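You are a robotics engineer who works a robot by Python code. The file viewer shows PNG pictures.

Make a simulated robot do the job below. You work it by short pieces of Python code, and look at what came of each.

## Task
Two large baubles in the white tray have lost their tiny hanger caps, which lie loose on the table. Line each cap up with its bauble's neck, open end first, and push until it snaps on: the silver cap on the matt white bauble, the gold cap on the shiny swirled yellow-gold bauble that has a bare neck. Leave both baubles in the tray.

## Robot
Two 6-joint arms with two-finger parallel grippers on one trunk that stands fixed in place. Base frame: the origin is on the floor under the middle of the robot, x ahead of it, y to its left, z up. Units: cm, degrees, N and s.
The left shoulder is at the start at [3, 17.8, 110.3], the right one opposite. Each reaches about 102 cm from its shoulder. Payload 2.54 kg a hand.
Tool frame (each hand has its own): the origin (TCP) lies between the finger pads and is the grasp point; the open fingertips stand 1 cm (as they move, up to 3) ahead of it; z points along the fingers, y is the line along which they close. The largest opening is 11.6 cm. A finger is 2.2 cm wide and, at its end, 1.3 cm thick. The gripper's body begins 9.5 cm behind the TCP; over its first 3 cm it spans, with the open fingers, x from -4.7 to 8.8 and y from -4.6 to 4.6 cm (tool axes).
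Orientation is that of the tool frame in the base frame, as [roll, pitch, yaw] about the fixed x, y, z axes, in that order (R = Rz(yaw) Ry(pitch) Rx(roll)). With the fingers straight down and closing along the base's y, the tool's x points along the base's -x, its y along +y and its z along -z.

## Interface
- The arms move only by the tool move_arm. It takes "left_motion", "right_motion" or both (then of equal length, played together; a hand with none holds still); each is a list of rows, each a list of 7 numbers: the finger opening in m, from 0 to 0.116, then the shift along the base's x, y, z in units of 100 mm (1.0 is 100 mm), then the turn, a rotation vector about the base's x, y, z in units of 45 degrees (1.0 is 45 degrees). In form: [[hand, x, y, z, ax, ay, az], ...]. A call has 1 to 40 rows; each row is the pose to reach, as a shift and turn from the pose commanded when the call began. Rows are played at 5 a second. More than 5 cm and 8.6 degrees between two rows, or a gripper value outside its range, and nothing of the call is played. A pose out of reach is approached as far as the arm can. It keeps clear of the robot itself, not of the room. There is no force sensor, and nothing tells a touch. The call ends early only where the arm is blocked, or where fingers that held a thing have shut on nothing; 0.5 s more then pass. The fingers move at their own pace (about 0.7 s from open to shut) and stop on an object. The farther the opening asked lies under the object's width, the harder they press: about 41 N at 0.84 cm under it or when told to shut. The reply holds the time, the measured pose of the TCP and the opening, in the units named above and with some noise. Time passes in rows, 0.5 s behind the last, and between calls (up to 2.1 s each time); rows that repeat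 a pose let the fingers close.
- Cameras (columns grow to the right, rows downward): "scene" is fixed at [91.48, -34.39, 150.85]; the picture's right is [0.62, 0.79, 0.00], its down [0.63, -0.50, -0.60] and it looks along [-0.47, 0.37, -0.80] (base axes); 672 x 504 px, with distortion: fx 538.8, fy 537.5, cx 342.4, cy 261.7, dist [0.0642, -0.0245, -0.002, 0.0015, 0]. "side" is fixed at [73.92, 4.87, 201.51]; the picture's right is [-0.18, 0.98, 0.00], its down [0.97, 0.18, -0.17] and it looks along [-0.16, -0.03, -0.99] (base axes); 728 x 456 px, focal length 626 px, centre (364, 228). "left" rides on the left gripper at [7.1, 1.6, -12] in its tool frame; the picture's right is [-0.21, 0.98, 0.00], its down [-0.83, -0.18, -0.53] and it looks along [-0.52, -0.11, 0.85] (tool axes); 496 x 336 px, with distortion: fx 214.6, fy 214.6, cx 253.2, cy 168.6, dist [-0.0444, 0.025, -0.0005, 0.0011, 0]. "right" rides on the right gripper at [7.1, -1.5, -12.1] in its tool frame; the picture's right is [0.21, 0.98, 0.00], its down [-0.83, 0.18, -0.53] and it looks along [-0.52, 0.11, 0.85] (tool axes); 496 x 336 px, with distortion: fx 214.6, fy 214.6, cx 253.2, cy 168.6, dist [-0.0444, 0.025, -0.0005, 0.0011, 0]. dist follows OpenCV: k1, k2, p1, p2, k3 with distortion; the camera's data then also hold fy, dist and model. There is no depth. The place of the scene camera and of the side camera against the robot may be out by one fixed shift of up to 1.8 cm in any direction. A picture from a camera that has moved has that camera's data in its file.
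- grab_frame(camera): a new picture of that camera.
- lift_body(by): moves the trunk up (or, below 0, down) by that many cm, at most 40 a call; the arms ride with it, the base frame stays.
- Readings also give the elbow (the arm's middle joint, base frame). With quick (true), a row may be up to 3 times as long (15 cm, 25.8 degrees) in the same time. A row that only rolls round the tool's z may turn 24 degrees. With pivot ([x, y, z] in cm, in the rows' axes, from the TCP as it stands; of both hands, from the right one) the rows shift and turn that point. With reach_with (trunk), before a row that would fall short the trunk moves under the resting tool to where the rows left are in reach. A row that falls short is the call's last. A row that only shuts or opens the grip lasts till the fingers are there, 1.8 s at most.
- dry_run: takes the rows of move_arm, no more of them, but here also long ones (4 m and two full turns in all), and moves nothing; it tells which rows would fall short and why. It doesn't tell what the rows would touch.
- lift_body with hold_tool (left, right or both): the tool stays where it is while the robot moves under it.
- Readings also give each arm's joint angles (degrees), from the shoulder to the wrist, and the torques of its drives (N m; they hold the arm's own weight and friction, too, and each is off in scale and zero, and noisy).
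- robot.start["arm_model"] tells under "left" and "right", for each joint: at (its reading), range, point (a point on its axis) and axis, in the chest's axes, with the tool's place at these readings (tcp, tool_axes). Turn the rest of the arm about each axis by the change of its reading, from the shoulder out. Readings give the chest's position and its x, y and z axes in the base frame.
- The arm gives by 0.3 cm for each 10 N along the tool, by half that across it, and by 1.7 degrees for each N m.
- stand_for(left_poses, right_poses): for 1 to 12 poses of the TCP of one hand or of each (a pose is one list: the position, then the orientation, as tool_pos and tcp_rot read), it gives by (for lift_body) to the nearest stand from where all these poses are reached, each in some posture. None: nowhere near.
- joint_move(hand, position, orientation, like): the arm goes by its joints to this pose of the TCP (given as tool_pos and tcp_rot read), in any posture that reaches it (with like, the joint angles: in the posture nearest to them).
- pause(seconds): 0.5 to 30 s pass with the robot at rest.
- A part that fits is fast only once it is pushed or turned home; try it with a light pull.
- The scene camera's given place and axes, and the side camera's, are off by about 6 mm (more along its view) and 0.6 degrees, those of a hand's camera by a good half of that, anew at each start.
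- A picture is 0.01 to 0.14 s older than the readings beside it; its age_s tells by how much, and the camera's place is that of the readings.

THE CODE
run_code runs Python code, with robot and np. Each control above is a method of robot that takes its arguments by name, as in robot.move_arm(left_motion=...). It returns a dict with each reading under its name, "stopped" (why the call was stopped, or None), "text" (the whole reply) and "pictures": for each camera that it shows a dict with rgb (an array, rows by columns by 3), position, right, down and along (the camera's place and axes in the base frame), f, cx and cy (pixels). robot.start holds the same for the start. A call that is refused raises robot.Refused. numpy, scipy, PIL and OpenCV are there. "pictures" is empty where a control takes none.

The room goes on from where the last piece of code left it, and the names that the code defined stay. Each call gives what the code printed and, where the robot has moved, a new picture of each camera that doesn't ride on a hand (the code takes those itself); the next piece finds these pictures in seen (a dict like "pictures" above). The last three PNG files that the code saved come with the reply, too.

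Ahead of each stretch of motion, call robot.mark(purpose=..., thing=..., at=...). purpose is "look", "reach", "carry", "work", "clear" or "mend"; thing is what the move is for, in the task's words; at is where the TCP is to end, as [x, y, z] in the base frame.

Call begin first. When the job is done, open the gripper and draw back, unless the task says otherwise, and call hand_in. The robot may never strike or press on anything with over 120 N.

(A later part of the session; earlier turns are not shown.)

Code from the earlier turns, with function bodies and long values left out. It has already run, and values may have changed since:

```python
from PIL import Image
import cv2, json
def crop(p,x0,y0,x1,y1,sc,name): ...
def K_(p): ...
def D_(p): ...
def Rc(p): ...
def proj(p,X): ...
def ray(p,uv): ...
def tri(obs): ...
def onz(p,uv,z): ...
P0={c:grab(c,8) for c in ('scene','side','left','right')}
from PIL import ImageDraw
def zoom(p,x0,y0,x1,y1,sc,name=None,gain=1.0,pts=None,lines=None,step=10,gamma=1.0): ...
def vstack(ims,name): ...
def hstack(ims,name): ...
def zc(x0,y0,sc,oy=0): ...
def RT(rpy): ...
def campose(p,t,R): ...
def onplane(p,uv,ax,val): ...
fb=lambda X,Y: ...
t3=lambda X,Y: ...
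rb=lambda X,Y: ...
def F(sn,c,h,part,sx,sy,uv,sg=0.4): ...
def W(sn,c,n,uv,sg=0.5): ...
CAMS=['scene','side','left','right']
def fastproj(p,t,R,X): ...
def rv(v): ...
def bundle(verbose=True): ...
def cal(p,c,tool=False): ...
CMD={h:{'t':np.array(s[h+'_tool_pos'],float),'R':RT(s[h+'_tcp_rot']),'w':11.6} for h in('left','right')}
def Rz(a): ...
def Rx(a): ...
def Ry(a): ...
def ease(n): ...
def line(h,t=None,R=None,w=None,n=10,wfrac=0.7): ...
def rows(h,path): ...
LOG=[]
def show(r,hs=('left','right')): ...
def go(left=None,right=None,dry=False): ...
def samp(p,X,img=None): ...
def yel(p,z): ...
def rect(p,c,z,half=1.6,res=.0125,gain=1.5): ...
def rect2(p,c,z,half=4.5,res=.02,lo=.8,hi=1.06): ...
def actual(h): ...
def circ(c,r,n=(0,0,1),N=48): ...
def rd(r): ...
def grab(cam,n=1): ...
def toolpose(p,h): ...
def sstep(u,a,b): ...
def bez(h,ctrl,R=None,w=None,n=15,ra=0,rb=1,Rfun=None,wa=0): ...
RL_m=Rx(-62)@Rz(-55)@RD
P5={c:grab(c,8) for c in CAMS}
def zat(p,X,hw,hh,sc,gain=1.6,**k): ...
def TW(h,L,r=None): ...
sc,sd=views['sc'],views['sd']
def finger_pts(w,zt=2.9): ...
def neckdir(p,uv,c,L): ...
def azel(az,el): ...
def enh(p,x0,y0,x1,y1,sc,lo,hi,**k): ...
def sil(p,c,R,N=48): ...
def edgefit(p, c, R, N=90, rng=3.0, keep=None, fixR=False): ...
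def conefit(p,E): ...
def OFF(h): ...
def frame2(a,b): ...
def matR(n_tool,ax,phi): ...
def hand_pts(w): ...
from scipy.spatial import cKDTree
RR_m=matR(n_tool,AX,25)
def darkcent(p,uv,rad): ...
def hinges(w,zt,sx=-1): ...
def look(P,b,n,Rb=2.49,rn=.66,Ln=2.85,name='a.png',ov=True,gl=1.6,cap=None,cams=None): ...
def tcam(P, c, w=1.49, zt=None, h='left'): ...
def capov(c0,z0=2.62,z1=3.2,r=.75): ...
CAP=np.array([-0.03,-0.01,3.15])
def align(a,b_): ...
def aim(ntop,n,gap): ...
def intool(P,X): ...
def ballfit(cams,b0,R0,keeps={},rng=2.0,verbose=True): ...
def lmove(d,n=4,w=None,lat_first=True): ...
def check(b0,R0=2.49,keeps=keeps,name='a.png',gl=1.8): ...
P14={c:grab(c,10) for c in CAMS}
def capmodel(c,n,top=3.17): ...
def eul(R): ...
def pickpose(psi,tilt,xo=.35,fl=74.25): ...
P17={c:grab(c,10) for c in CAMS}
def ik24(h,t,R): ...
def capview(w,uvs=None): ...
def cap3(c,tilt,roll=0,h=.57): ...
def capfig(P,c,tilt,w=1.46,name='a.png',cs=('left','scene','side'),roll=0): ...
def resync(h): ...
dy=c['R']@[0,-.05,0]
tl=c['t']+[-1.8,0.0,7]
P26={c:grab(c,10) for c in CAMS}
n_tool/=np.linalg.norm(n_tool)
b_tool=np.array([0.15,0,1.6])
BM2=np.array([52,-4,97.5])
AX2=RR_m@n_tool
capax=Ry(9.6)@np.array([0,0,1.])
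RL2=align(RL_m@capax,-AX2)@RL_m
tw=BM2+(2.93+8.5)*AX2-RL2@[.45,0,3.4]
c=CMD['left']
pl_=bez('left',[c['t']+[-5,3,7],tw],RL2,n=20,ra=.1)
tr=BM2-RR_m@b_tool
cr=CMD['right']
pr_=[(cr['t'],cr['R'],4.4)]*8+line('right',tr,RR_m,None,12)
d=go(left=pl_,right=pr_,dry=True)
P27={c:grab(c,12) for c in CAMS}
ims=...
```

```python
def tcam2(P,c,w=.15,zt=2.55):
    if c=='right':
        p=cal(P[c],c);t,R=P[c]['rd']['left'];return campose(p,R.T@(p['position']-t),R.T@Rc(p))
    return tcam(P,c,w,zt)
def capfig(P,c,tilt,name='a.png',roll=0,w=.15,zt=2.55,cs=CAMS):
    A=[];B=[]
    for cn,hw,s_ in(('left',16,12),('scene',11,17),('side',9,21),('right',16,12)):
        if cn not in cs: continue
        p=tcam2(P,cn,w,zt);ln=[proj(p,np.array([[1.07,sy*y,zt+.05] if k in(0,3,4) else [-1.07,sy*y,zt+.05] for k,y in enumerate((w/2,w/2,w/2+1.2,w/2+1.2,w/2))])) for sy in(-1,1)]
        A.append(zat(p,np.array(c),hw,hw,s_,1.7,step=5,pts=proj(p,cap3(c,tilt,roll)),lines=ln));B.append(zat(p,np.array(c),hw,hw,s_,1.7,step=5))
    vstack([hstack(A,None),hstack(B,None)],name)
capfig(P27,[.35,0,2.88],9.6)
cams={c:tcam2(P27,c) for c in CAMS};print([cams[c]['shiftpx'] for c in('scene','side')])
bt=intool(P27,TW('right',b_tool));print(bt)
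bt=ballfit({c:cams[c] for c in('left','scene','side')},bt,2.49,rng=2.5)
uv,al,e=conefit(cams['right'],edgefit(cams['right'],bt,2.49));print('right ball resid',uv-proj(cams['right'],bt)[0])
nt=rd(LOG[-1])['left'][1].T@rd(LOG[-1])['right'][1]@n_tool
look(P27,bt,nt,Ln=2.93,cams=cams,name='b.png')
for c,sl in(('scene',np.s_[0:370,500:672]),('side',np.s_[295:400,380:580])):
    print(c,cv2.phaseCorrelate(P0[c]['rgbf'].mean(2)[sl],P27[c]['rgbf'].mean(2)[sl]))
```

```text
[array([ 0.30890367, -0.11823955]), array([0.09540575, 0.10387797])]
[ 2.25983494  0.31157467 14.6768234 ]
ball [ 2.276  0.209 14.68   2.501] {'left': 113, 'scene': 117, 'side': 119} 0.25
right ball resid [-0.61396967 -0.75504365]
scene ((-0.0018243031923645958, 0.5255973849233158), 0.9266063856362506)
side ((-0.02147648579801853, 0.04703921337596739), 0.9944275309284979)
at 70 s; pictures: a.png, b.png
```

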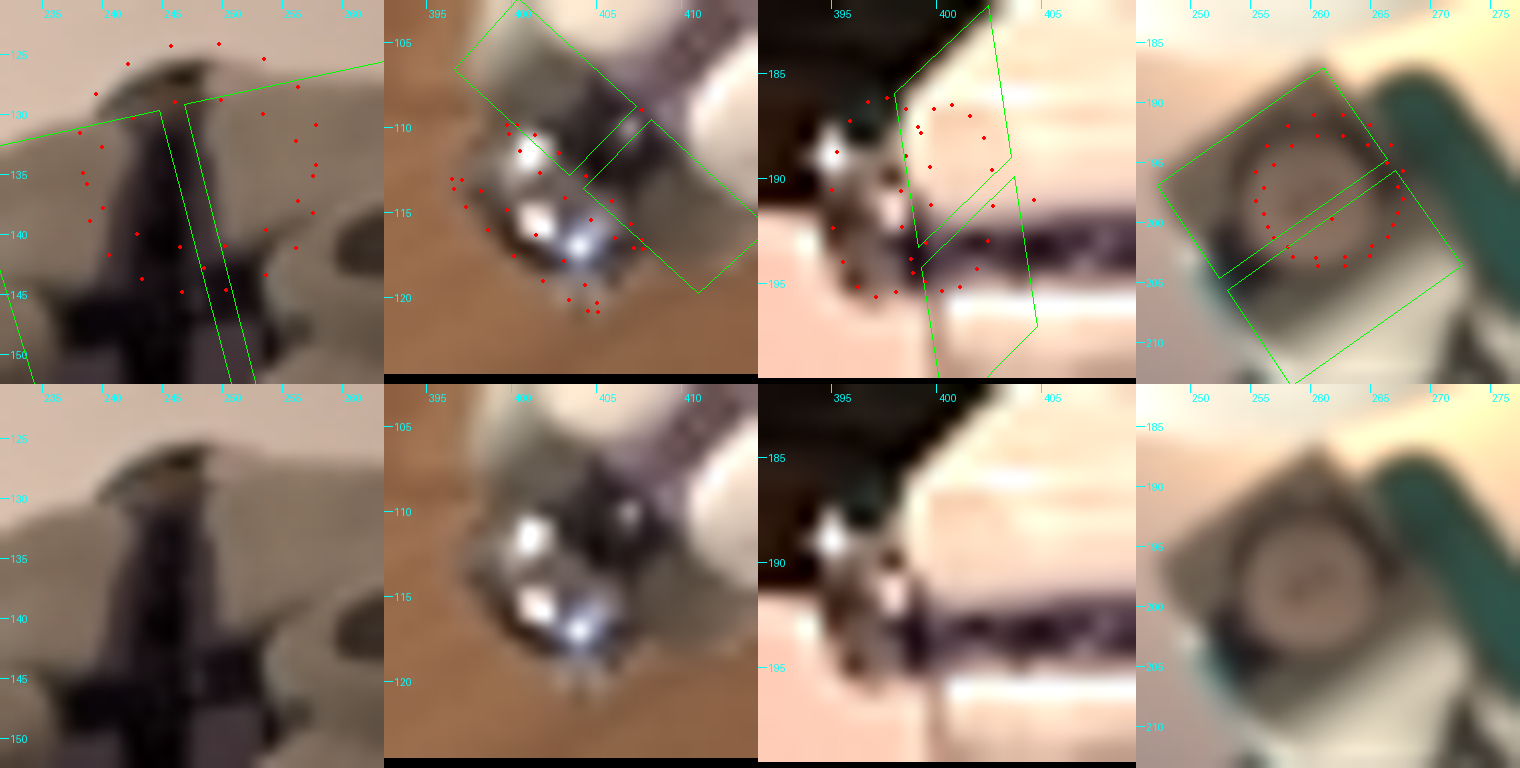

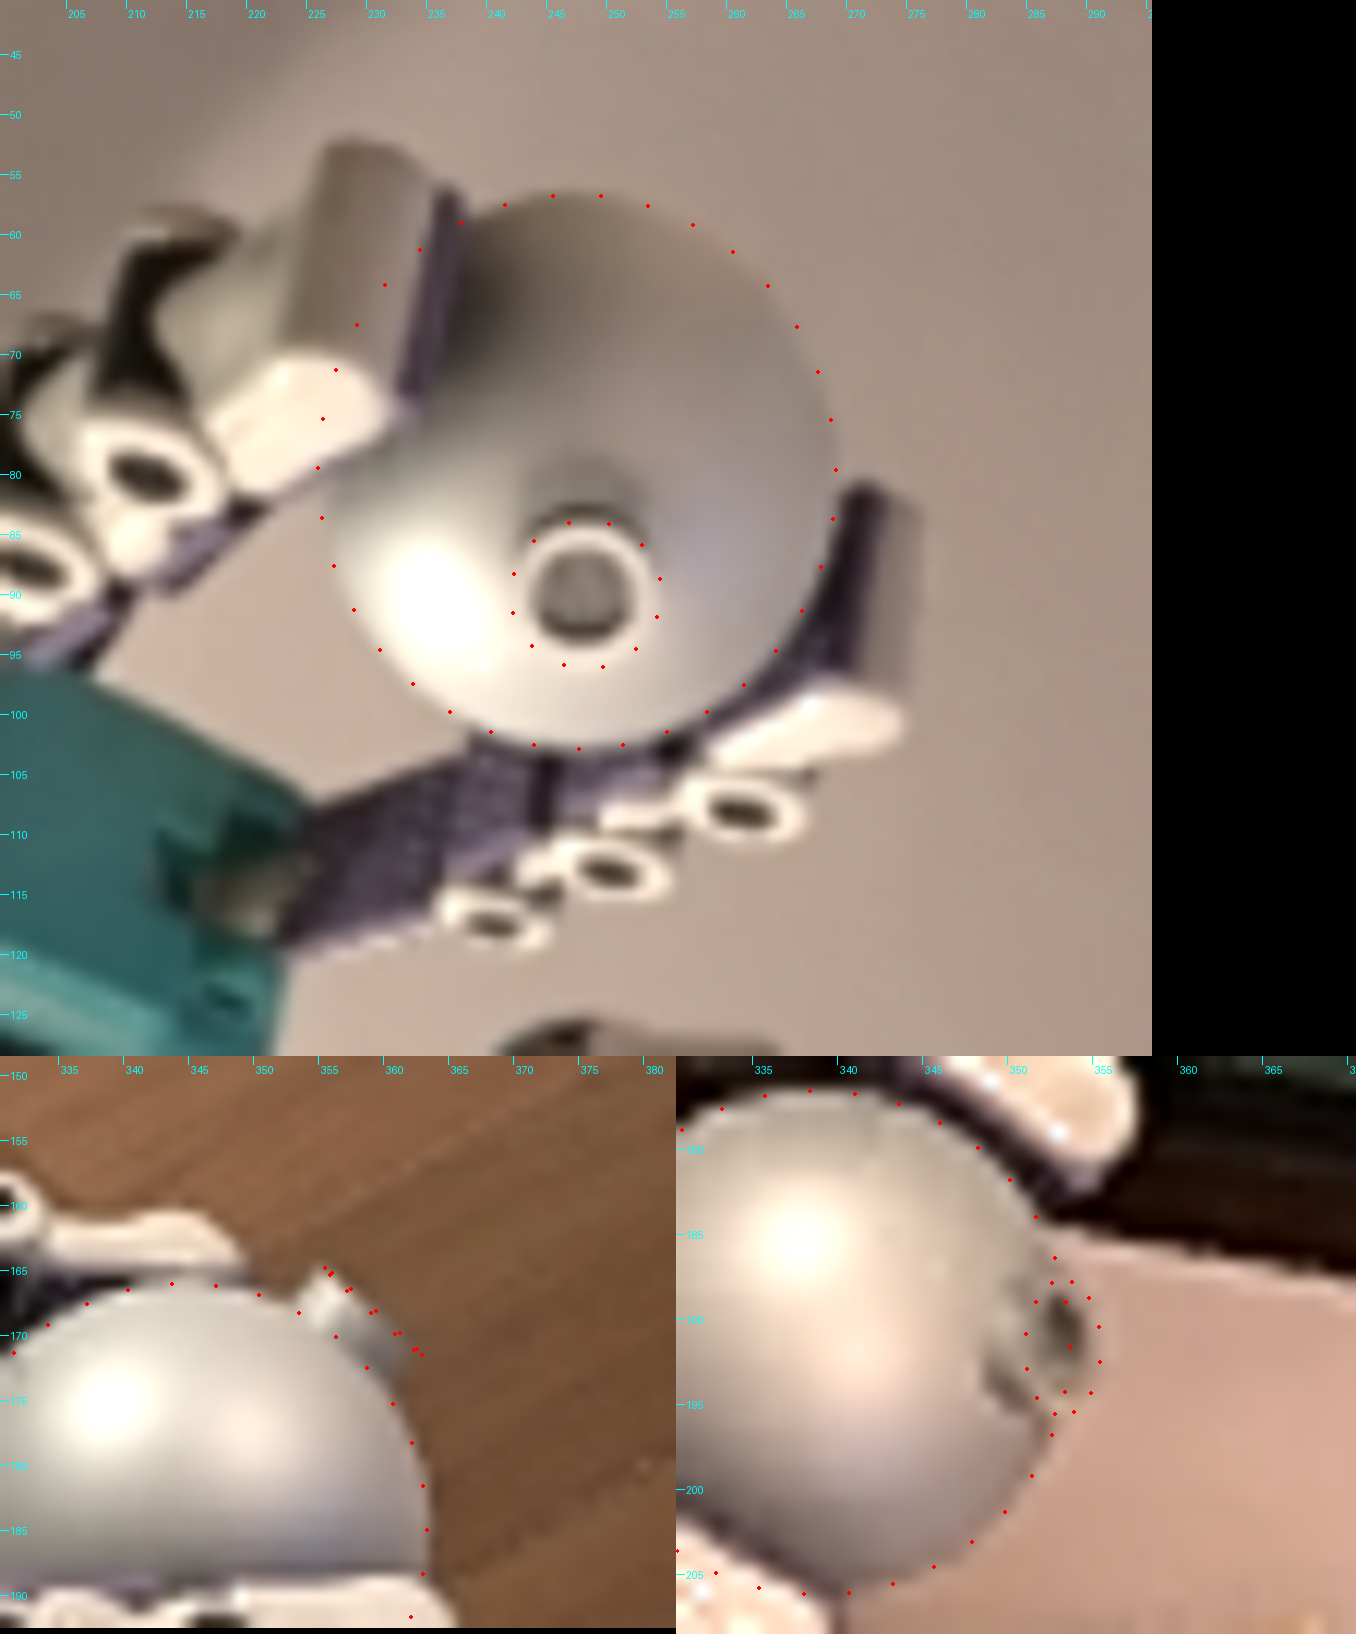

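```python
rowsim=[]
for tilt in(0,9.6):
    a=Ry(tilt)@np.array([0,0,1.]);rim=np.array([.29,0.02,3.40]);ims=[]
    for cn,hw,s_ in(('left',16,12),('scene',9,21),('side',8,24),('right',12,16)):
        p=dict(cams[cn])
        if cn=='right': p['cx']-=.65;p['cy']-=.7
        ims.append(zat(p,rim-.2*a,hw,hw,s_,1.5,step=5,pts=proj(p,cap3(rim-.57*a,tilt))))
    rowsim.append(hstack(ims,None))
ims=[]
for cn,hw,s_ in(('left',16,12),('scene',9,21),('side',8,24)):
    p=tcam(P5,cn);ims.append(zat(p,CAP-[0,0,.2],hw,hw,s_,1.5,step=5,pts=proj(p,cap3(CAP-[0,0,.57],0))))
rowsim.append(hstack(ims,None));vstack(rowsim,'a.png')
hstack([zoom(P['scene'],500,0,672,370,3,None,1.5,step=20) for P in(P0,P14,P27)],'b.png')
for nm,P in(('14',P14),('17',P17),('26',P26),('27',P27)):
    print(nm,[darkcent(P['side'],(553,319),19).round(2),darkcent(P0['side'],(553,319),19).round(2)],cv2.phaseCorrelate(P0['scene']['rgbf'].mean(2)[0:128,608:672],P['scene']['rgbf'].mean(2)[0:128,608:672])[0])
```

```text
14 [array([543.1 , 324.29]), array([550.85, 319.76])] (-0.061824197917971446, 0.04418854023496266)
17 [array([542.42, 324.47]), array([550.85, 319.76])] (-0.034517732070519, 0.0537125715412472)
26 [array([543.53, 323.1 ]), array([550.85, 319.76])] (-0.055711569533229977, 0.045314071966046754)
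27 [array([542.99, 324.01]), array([550.85, 319.76])] (-0.05639197485405134, 0.03165226233512186)
at 70 s; pictures: a.png, b.png
```

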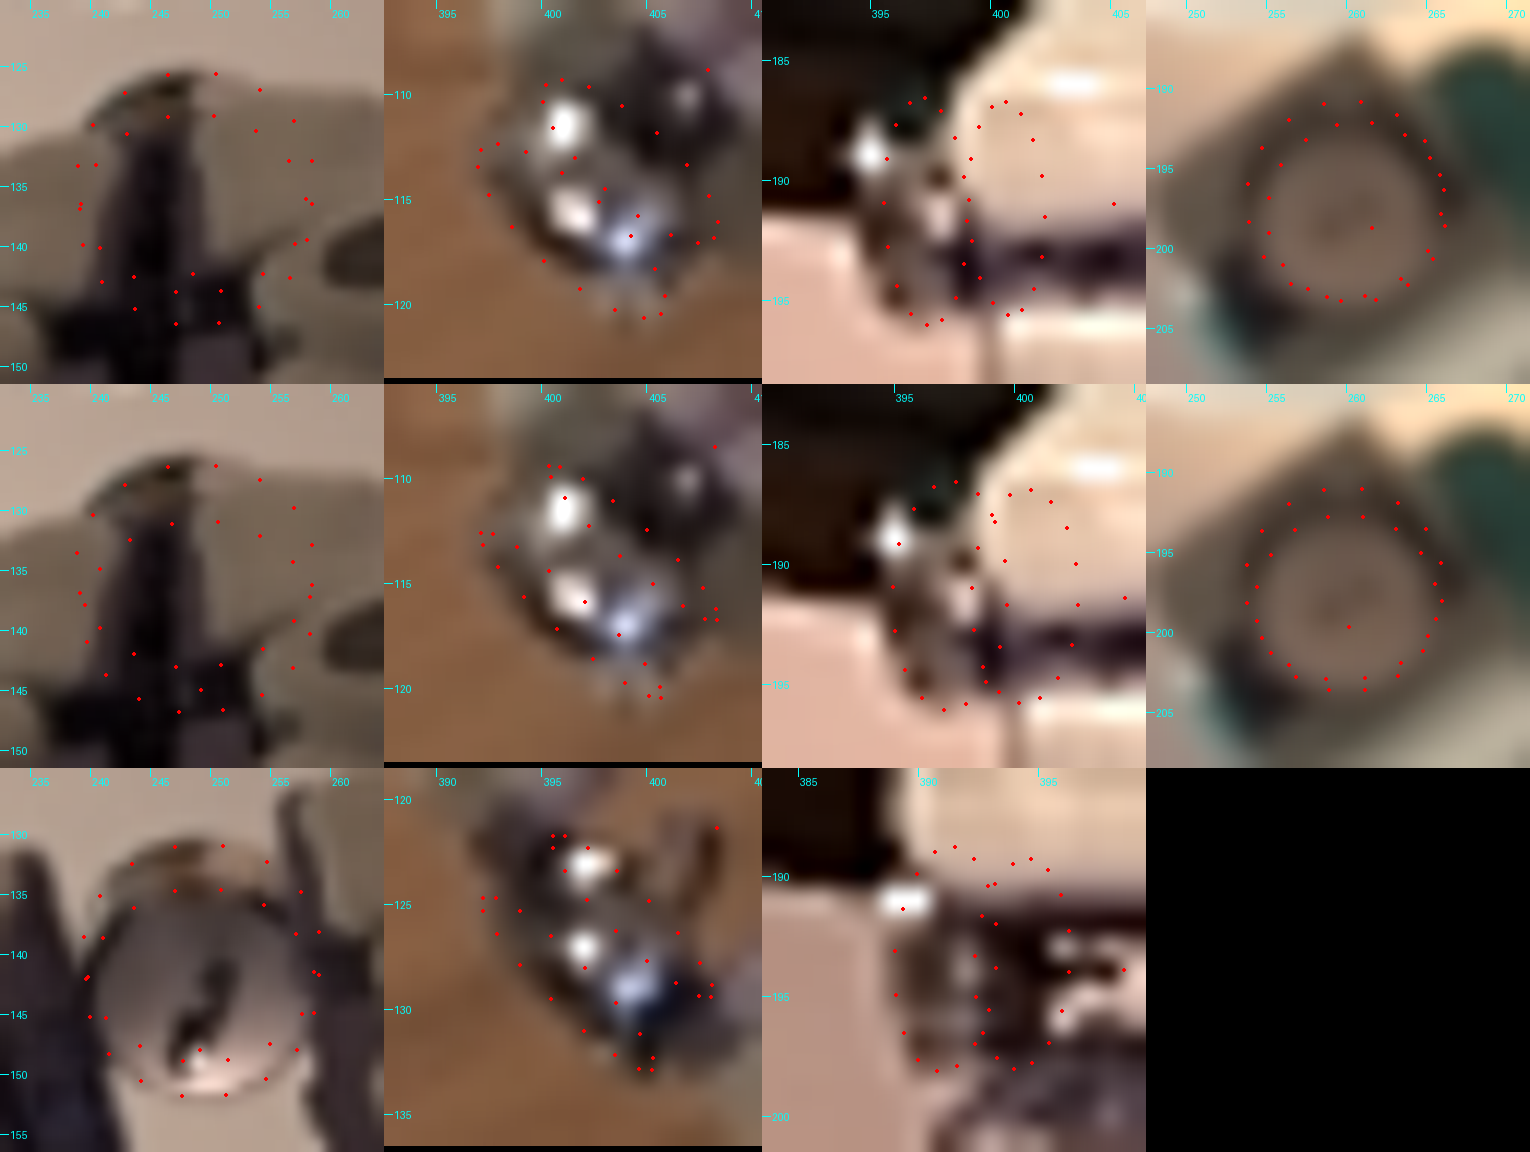

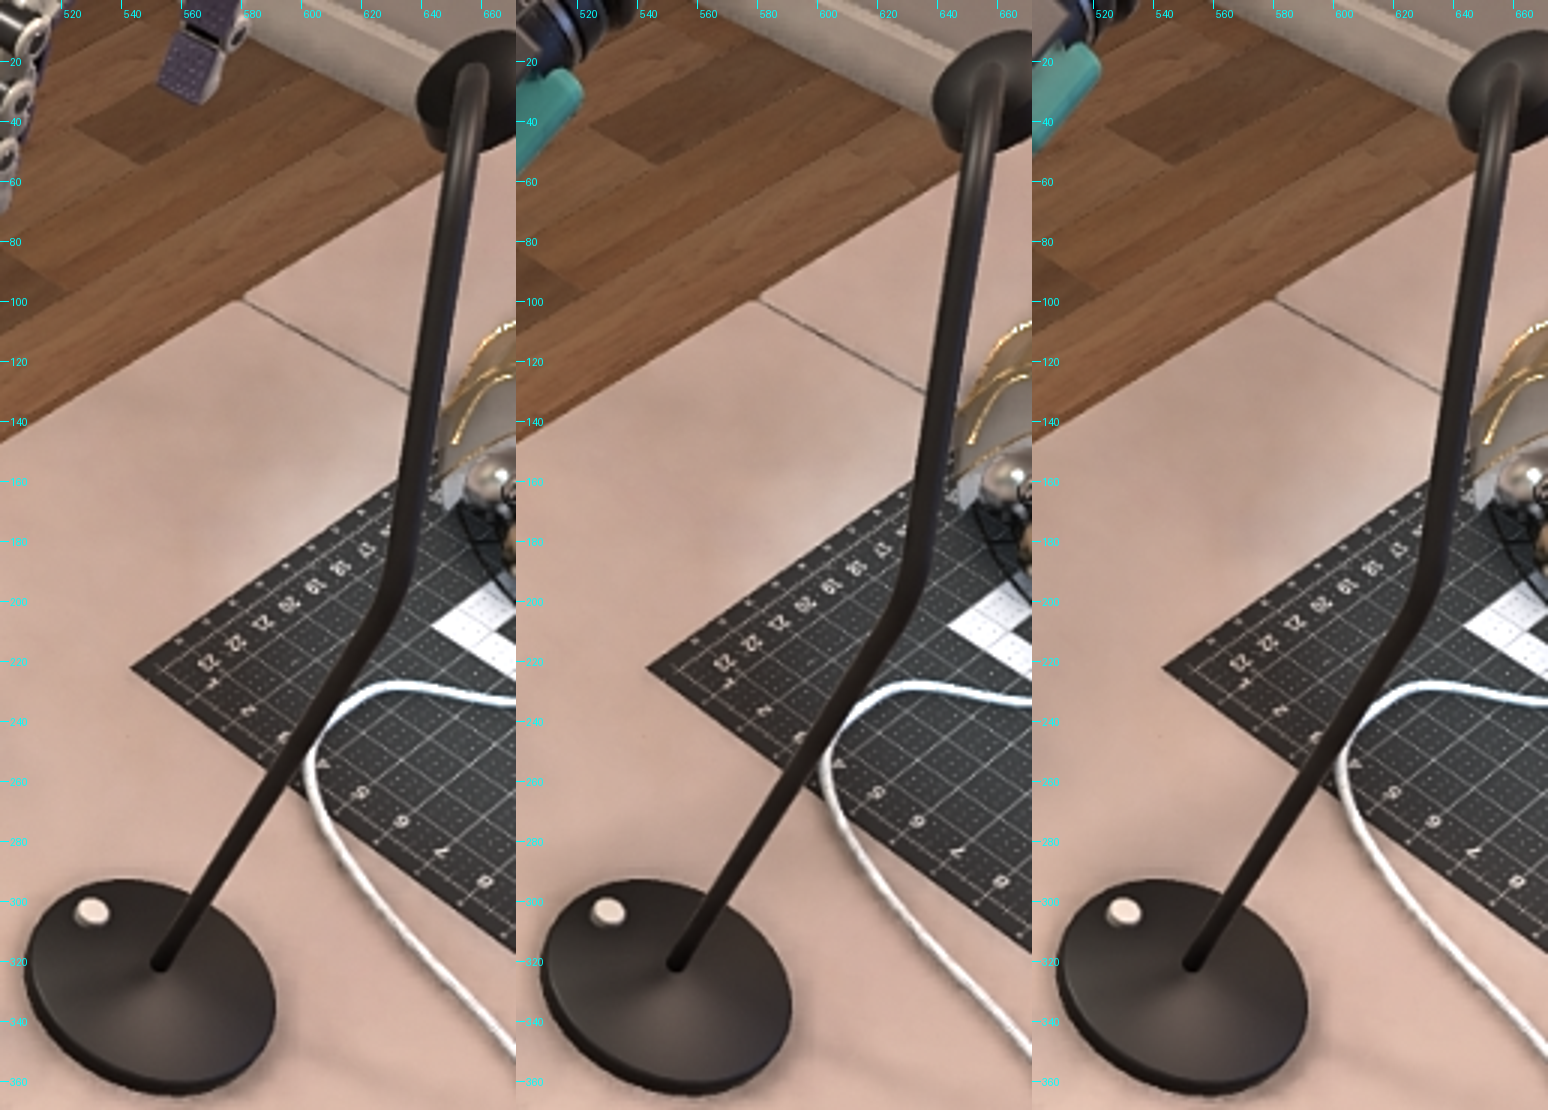

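```python
CAP=np.array([.31,0.02,3.46]);capax=Ry(9.6)@np.array([0,0,1.])
nt=neckdir(cams['left'],(248.0,90.2),bt,2.93)[1];print(nt)
RLn=rd(LOG[-1])['left'][1];nW=RLn@nt;ntopW=TW('left',bt+2.93*nt);n_tool=rd(LOG[-1])['right'][1].T@nW;print(n_tool,nW,ntopW)
def aim(ntop,n,gap):
    t,R=rd(LOG[-1])['left'];dR=align(R@capax,-n);R2=dR@R;t2=ntop+gap*n-R2@CAP
    return CMD['left']['t']+t2-t,dR@CMD['left']['R'],t2
t_,R_,t2=aim(ntopW,nW,0.9)
robot.mark(purpose='mend',thing='silver cap',at=list(map(float,t2)))
r=go(left=line('left',t_,R_,None,8))
def capkeep(p,b0,n,ang=32,extra=None):
    # leave out outline points near the neck / hidden by the left fingers
    q0=proj(p,b0)[0];qn=proj(p,b0+2.9*n)[0]-q0;qn/=np.linalg.norm(qn)
    return lambda q:(q-q0)@qn/np.linalg.norm(q-q0)<np.cos(np.radians(ang)) and (extra is None or extra(q-q0))
def sideview(P,cw,nw,cm=None):
    out=[]
    for c in('scene','side'):
        p=cm[c] if cm else cal(P[c],c);v=cw-p['position'];v/=np.linalg.norm(v);e1=np.cross(v,nw);e1/=np.linalg.norm(e1)
        A,B=np.meshgrid(np.arange(-1.2,1.2,.008),np.arange(4.6,1.6,-.008));X=cw+A[...,None]*e1+B[...,None]*nw
        uv=fastproj(p,p['position'],Rc(p),X).astype(np.float32);a=cv2.remap(p['rgbf'].astype(np.float32),uv[...,0],uv[...,1],cv2.INTER_CUBIC)
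        im=Image.fromarray(np.clip(a*1.7,0,255).astype(np.uint8));d=ImageDraw.Draw(im)
        for z in(2.5,3.2,4.0): d.line([0,(4.6-z)/.008,300,(4.6-z)/.008],fill=(0,255,0))
        out.append(im)
    return vstack(out,None)
HIST=[]
def forces():
    # force on each tool from the wrist and base torques, against the free state TAU0
    r_=LOG[-1];return {h:(np.array(r_[h+'_joint torques'])-TAU0[h]).round(2) for h in TAU0}
def check2(R0=2.495,w=.15,zt=2.55,Ln=2.93,n=10):
    P={c:grab(c,n) for c in CAMS};cams={c:tcam(P,c,w,zt) for c in('left','scene','side')}
    b0=intool(P,TW('right',b_tool));nt=rd(LOG[-1])['left'][1].T@rd(LOG[-1])['right'][1]@n_tool
    kp={'left':capkeep(cams['left'],b0,nt,60,lambda q:not(q[0]<-12 and q[1]<0)),'scene':capkeep(cams['scene'],b0,nt,25,lambda q:q[1]<1),'side':capkeep(cams['side'],b0,nt,50,lambda q:not(q[0]<0 and q[1]>8))}
    bt=ballfit(cams,b0,R0,kp,rng=2.5);d=bt+Ln*nt-CAP;ex=np.cross([0,1,0],capax)
    print('by readings',b0.round(2),'| neck top from cap rim: lateral %.3f %.3f axial %.3f'%(d@ex,d[1],d@capax),'| ball axial %.3f'%((bt-CAP)@capax),'ang',np.degrees([nt@ex,nt[1]]).round(1))
    HIST.append(sideview(P,bt,nt,cams))
    a=zat(cams['left'],bt+1.5*nt,48,44,8,1.8,step=5,pts=proj(cams['left'],circ(bt+Ln*nt,.66,nt,13)))
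    hstack([a]+HIST[-3:],'a.png');return P,cams,bt,d
P28,cams,bt,dd=check2()
TAU0={h:np.array(r[h+'_joint torques']) for h in CMD}
```

```text
[-0.16311544 -0.00862502 -0.98656929]
[-0.7883364   0.24396449  0.56480709] [-0.02768197  0.8453303   0.53352638] [51.92190372 -1.46820863 98.99338689]
t 72.1 stopped None
left [51.59, 2.26, 101.07] [-130.9, 51.7, 153.6] w 0.15 err [-0.2  -0.08 -0.04] [ 0.08 -0.07 -0.14] 
   q [8.4, 23.7, 0.0, 138.6, 66.1, 90.5, -59.6] tau [-0.61, -18.43, 0.79, -10.49, 1.71, -0.03, 0.02]
right [51.57, -5.3, 98.06] [-163.9, 70.1, -93.3] w 4.94 err [ 0.09  0.07 -0.1 ] [ 0.01  0.23 -0.12] 
   q [12.8, 26.3, 0.0, 151.5, 70.8, 82.8, -93.4] tau [2.45, -20.1, -1.73, -5.42, 1.55, -0.31, -0.51]
ball [ 0.884 -0.025  7.163  2.507] {'left': 56, 'scene': 47, 'side': 69} 0.12
by readings [0.9  0.14 7.16] | neck top from cap rim: lateral -0.059 -0.048 axial 0.817 | ball axial 3.747 ang [-0.2 -0.1]
at 72 s; pictures: scene, side, a.png
```

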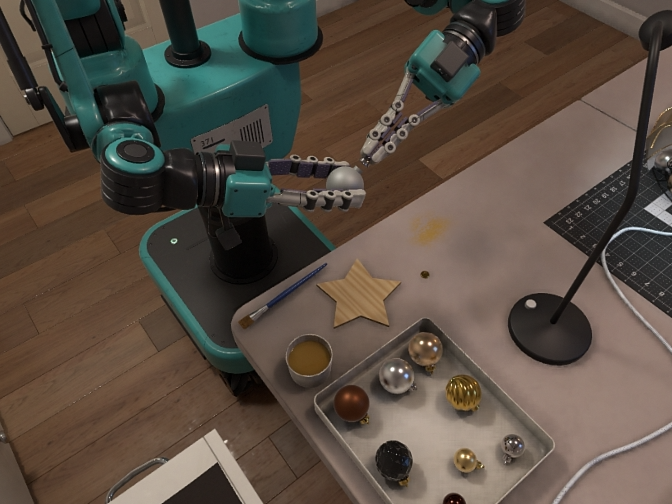

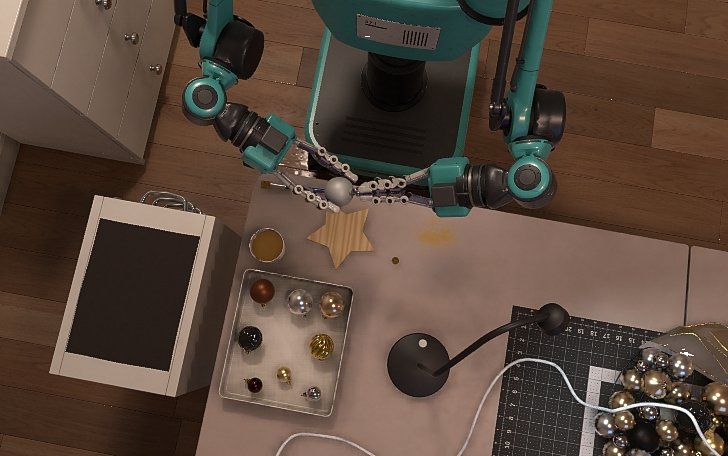

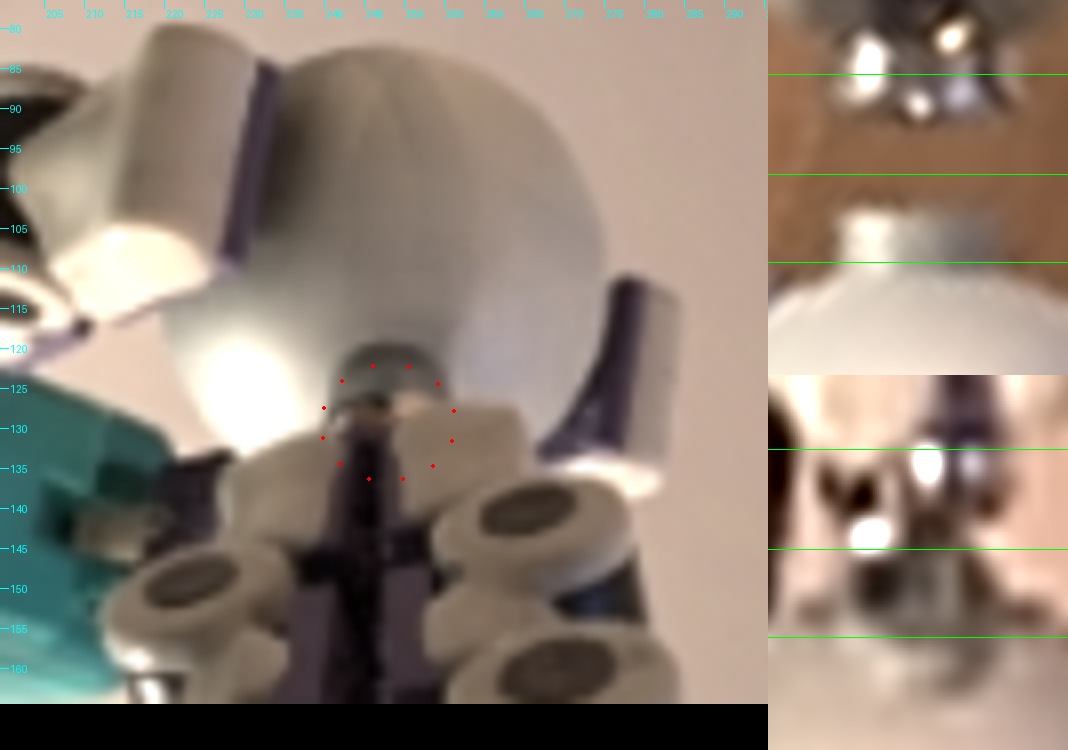

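```python
def amove(dx,dy,da,n=4,w=None,lat_first=True):
    c=CMD['left'];R=rd(LOG[-1])['left'][1];ex=np.cross([0,1,0],capax);out=[]
    for i,u in enumerate(ease(n)):
        ul=min(1,2*(i+1)/n) if lat_first else u
        out.append((c['t']+R@(ul*(dx*ex+np.array([0,dy,0]))+u*da*capax),c['R'],c['w'] if w is None else w))
    return out
robot.mark(purpose='work',thing='silver cap',at=list(map(float,TW('left',1.3*capax))))
r=go(left=amove(-.05,-.04,1.17,5))
P29,cams,bt,dd=check2();print(forces())
```

```text
t 73.4 stopped None
left [51.71, 1.39, 100.63] [-130.9, 51.7, 153.6] w 0.15 err [-0.11  0.07  0.08] [ 0.08 -0.07 -0.14] 
   q [7.2, 24.3, 0.0, 139.5, 66.1, 89.4, -59.1] tau [-1.1, -18.35, 0.7, -9.87, 1.62, -0.01, -0.02]
right [51.56, -5.35, 98.1] [-163.9, 70.0, -93.4] w 4.94 err [ 0.08  0.02 -0.06] [-0.09  0.24 -0.22] 
   q [12.9, 26.3, 0.0, 151.5, 70.8, 82.8, -93.4] tau [1.72, -21.4, -1.7, -5.72, 1.86, -0.01, -0.48]
ball [0.798 0.031 6.135 2.501] {'left': 56, 'scene': 46, 'side': 67} 0.14
by readings [0.82 0.07 6.21] | neck top from cap rim: lateral 0.028 0.015 axial -0.211 | ball axial 2.719 ang [-0.1  0.1]
{'left': array([-0.49,  0.08, -0.09,  0.62, -0.09,  0.02, -0.04]), 'right': array([-0.73, -1.3 ,  0.03, -0.3 ,  0.31,  0.3 ,  0.03])}
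at 73 s; pictures: scene, side, a.png
```

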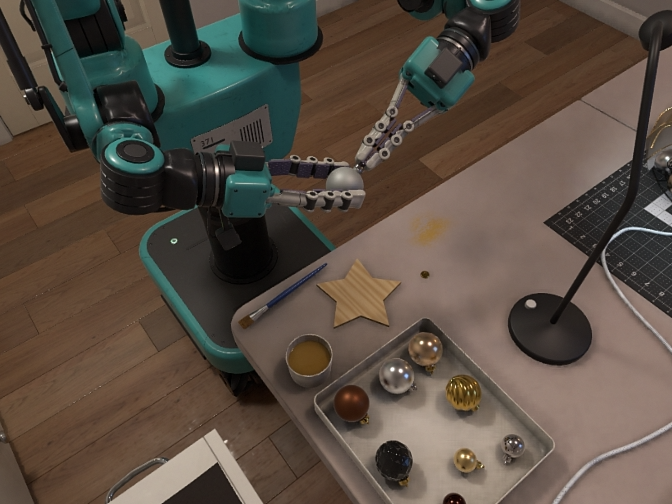

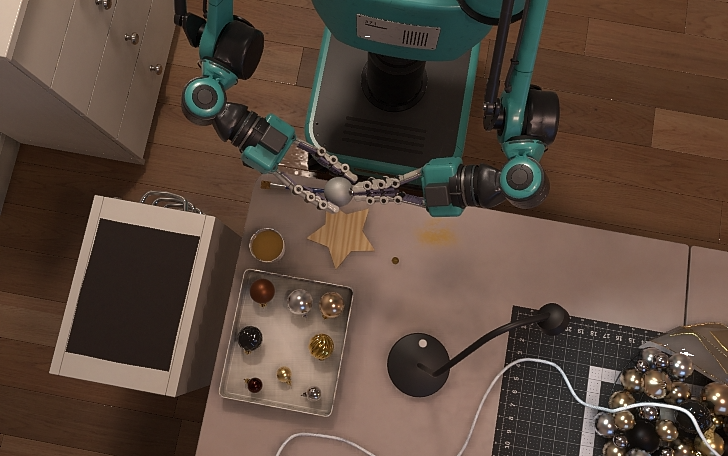

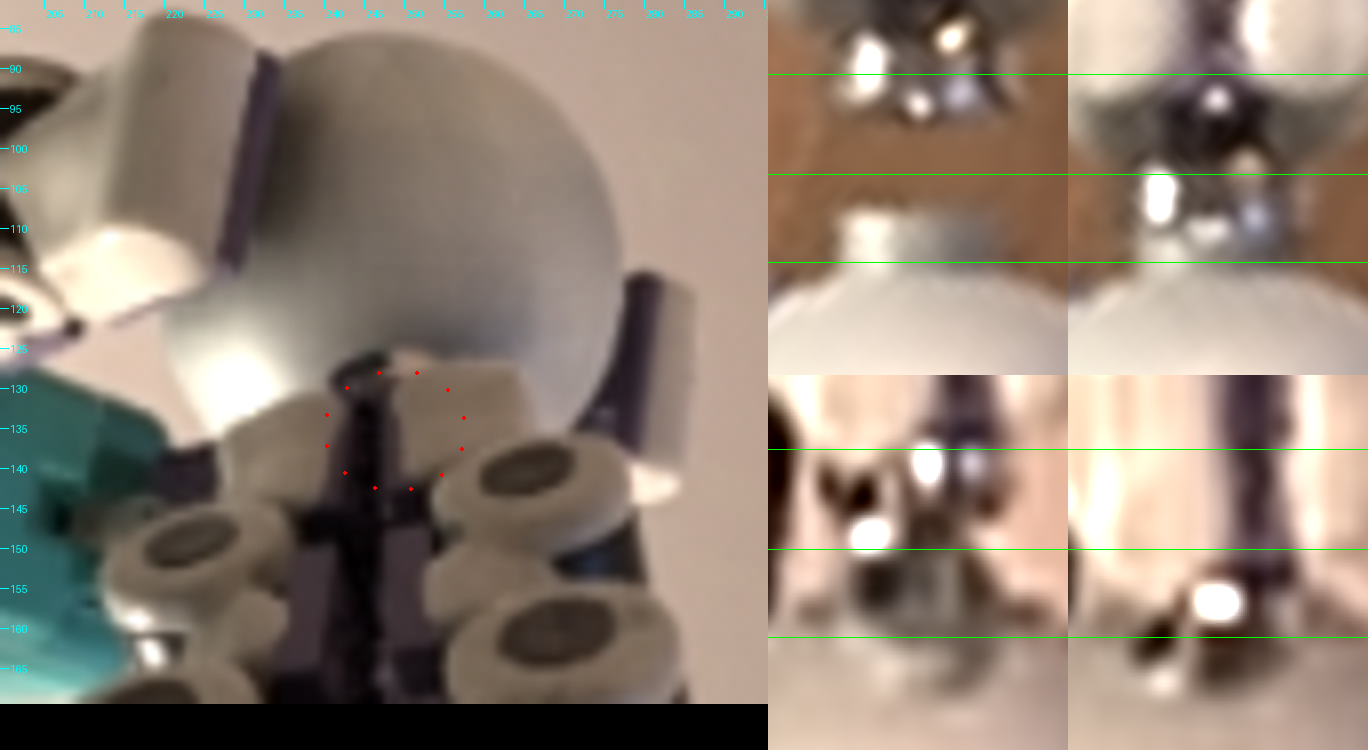

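```python
r=go(left=amove(0,0,0.72,4))
P30,cams,bt,dd=check2();print(forces())
```

```text
t 74.9 stopped None
left [51.74, 1.03, 100.38] [-130.7, 51.8, 153.7] w 0.15 err [-0.1   0.32  0.22] [-0.07 -0.11 -0.2 ] 
   q [6.8, 24.6, 0.0, 140.1, 66.2, 89.0, -58.9] tau [-3.86, -18.45, 0.83, -7.76, 1.22, 0.38, -0.05]
right [51.61, -5.53, 98.05] [-163.4, 69.7, -92.7] w 4.94 err [ 0.13 -0.16 -0.11] [-0.4   0.08  0.01] 
   q [13.2, 26.4, 0.0, 151.3, 70.5, 83.3, -93.8] tau [-1.24, -21.82, -1.76, -6.18, 3.3, 0.7, -0.49]
ball [ 0.725 -0.008  6.027  2.497] {'left': 57, 'scene': 46, 'side': 68} 0.11
by readings [0.72 0.06 5.97] | neck top from cap rim: lateral -0.010 -0.033 axial -0.330 | ball axial 2.600 ang [ 0.2 -0.1]
{'left': array([-3.25, -0.02,  0.04,  2.73, -0.49,  0.41, -0.07]), 'right': array([-3.69, -1.72, -0.03, -0.76,  1.75,  1.01,  0.02])}
at 75 s; pictures: scene, side, a.png
```

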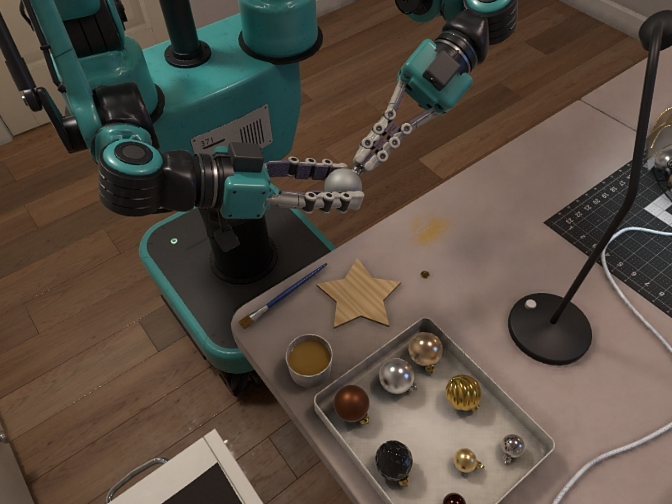

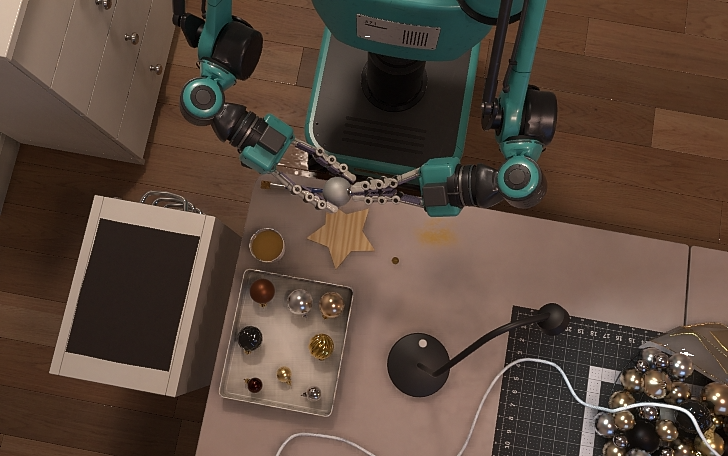

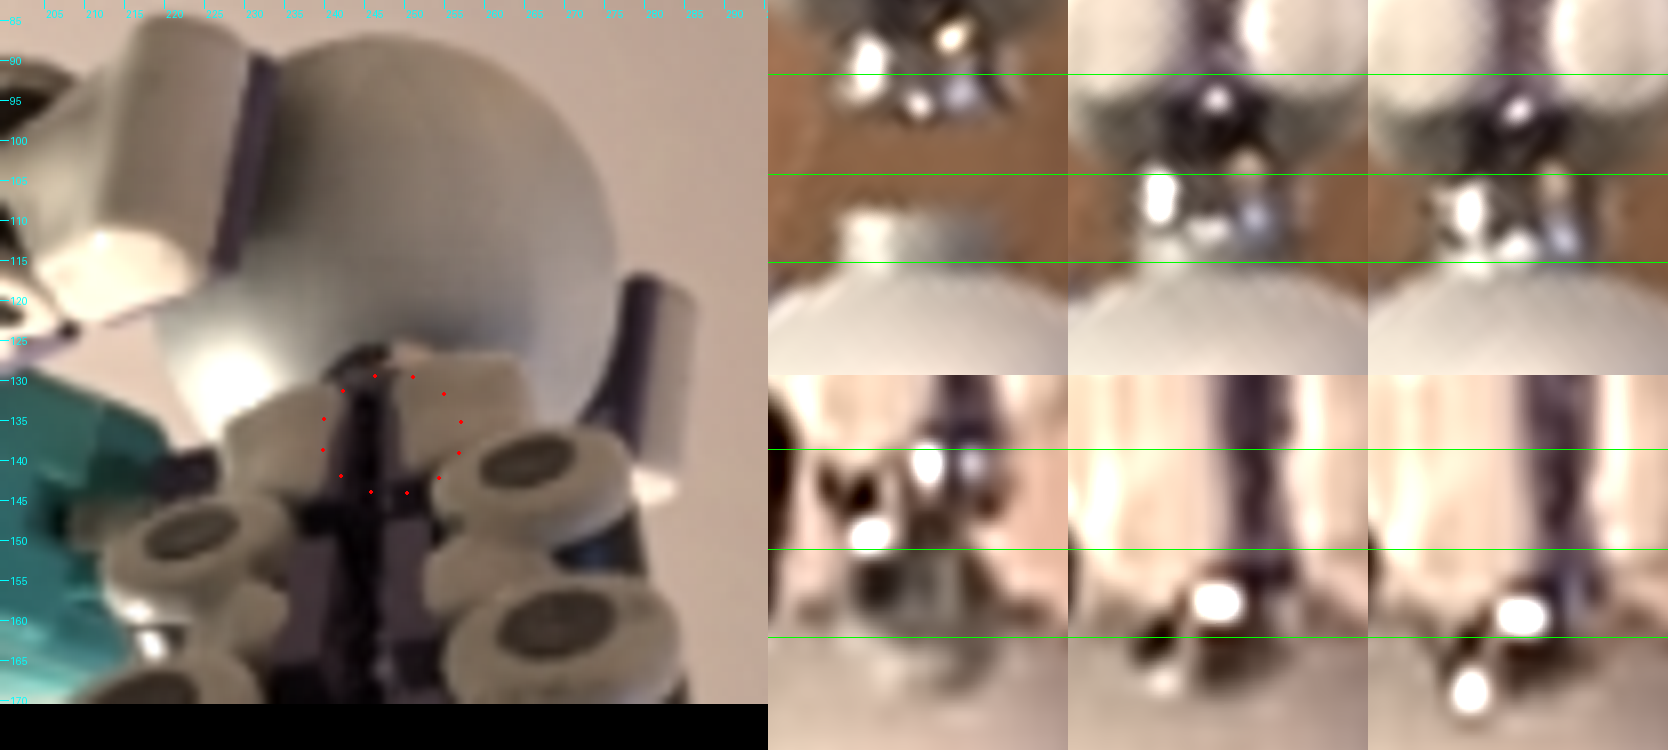

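```python
robot.mark(purpose='work',thing='silver cap',at=list(map(float,TW('left',-.45*capax))))
r=go(left=amove(0,0,-0.84,5))
P31,cams,bt,dd=check2();print(forces())
```

```text
t 76.1 stopped None
left [51.64, 1.35, 100.56] [-131.1, 51.7, 153.4] w 0.15 err [-0.18 -0.07 -0.05] [ 0.19 -0.13 -0.18] 
   q [7.2, 24.3, 0.0, 139.5, 66.0, 89.4, -59.1] tau [0.15, -19.53, 0.86, -10.27, 2.06, 0.15, -0.05]
right [51.55, -5.34, 98.11] [-163.3, 70.2, -92.2] w 4.94 err [ 0.07  0.03 -0.05] [0.1  0.02 0.41] 
   q [12.9, 26.5, 0.0, 151.4, 71.1, 83.2, -93.7] tau [2.69, -19.1, -1.69, -5.46, 1.33, -0.54, -0.48]
ball [ 0.72  -0.007  6.031  2.505] {'left': 55, 'scene': 47, 'side': 68} 0.12
by readings [0.73 0.08 6.13] | neck top from cap rim: lateral -0.016 -0.054 axial -0.327 | ball axial 2.603 ang [ 0.2 -0.5]
{'left': array([ 0.76, -1.1 ,  0.07,  0.22,  0.35,  0.18, -0.07]), 'right': array([ 0.24,  1.  ,  0.04, -0.04, -0.22, -0.23,  0.03])}
at 76 s; pictures: scene, side, a.png
```

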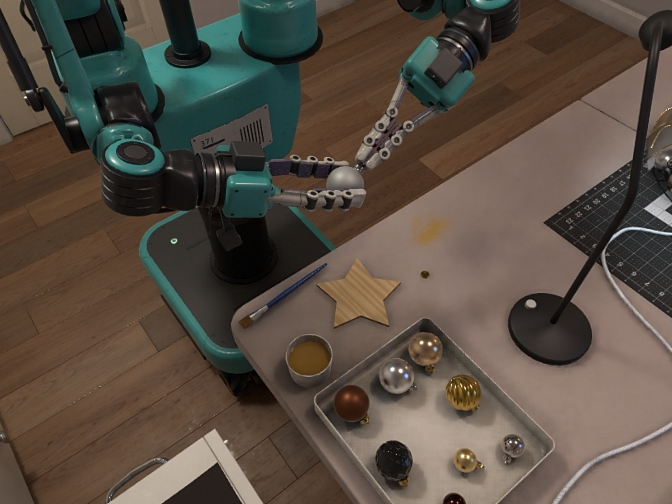

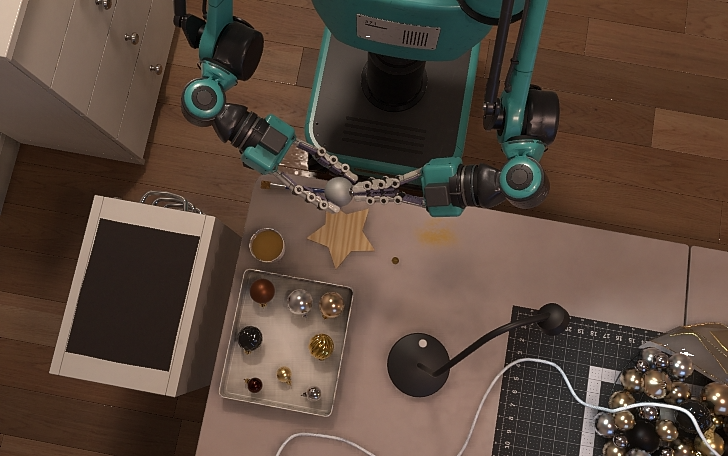

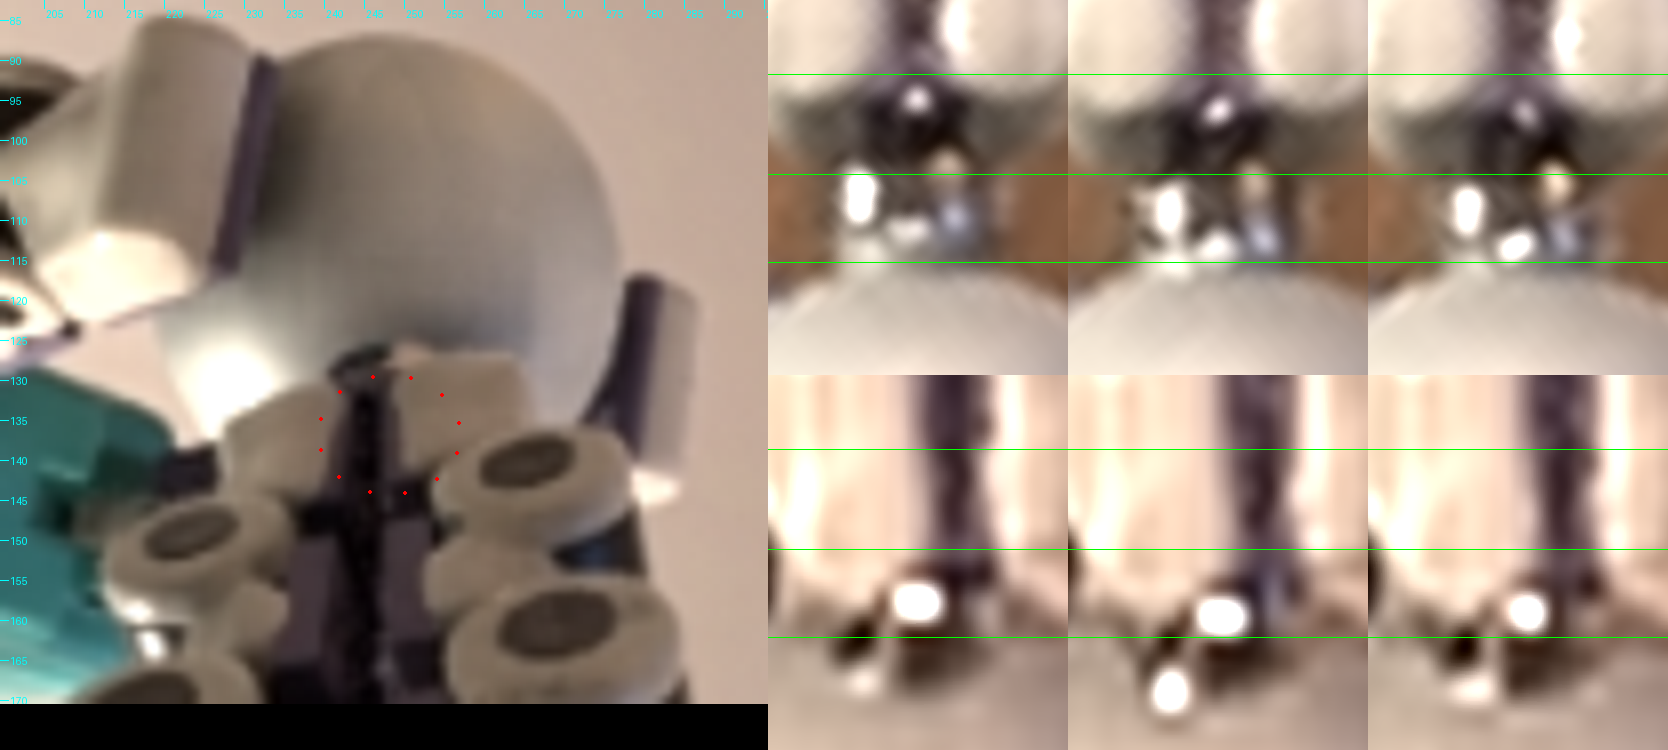

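```python
robot.mark(purpose='clear',thing='silver cap',at=list(map(float,TW('left',-6*capax))))
p_=amove(0,0,0.08,1);r=go(left=p_+[(p_[0][0],p_[0][1],0.8)])
P32,cams,bt,dd=check2(w=r['left_width'],zt=2.7);print(forces())
```

```text
t 76.9 stopped None
left [51.61, 1.39, 100.58] [-131.1, 51.6, 153.5] w 0.8 err [-0.21  0.04  0.01] [ 0.24 -0.04 -0.08] 
   q [7.2, 24.2, 0.0, 139.4, 66.0, 89.4, -59.1] tau [0.11, -18.72, 0.62, -9.94, 1.84, 0.06, -0.05]
right [51.58, -5.37, 98.07] [-163.4, 70.2, -92.4] w 4.94 err [ 0.1  -0.   -0.09] [0.1  0.06 0.31] 
   q [12.9, 26.5, 0.0, 151.4, 70.9, 83.1, -93.7] tau [2.26, -20.83, -1.7, -5.71, 1.54, -0.27, -0.53]
ball [0.761 0.024 6.236 2.503] {'left': 57, 'scene': 46, 'side': 69} 0.15
by readings [0.72 0.13 6.23] | neck top from cap rim: lateral -0.011 -0.015 axial -0.118 | ball axial 2.812 ang [ 0.1 -0.4]
{'left': array([ 0.72, -0.29, -0.17,  0.55,  0.13,  0.09, -0.07]), 'right': array([-0.19, -0.73,  0.03, -0.29, -0.01,  0.04, -0.02])}
at 77 s; pictures: scene, side, a.png
```

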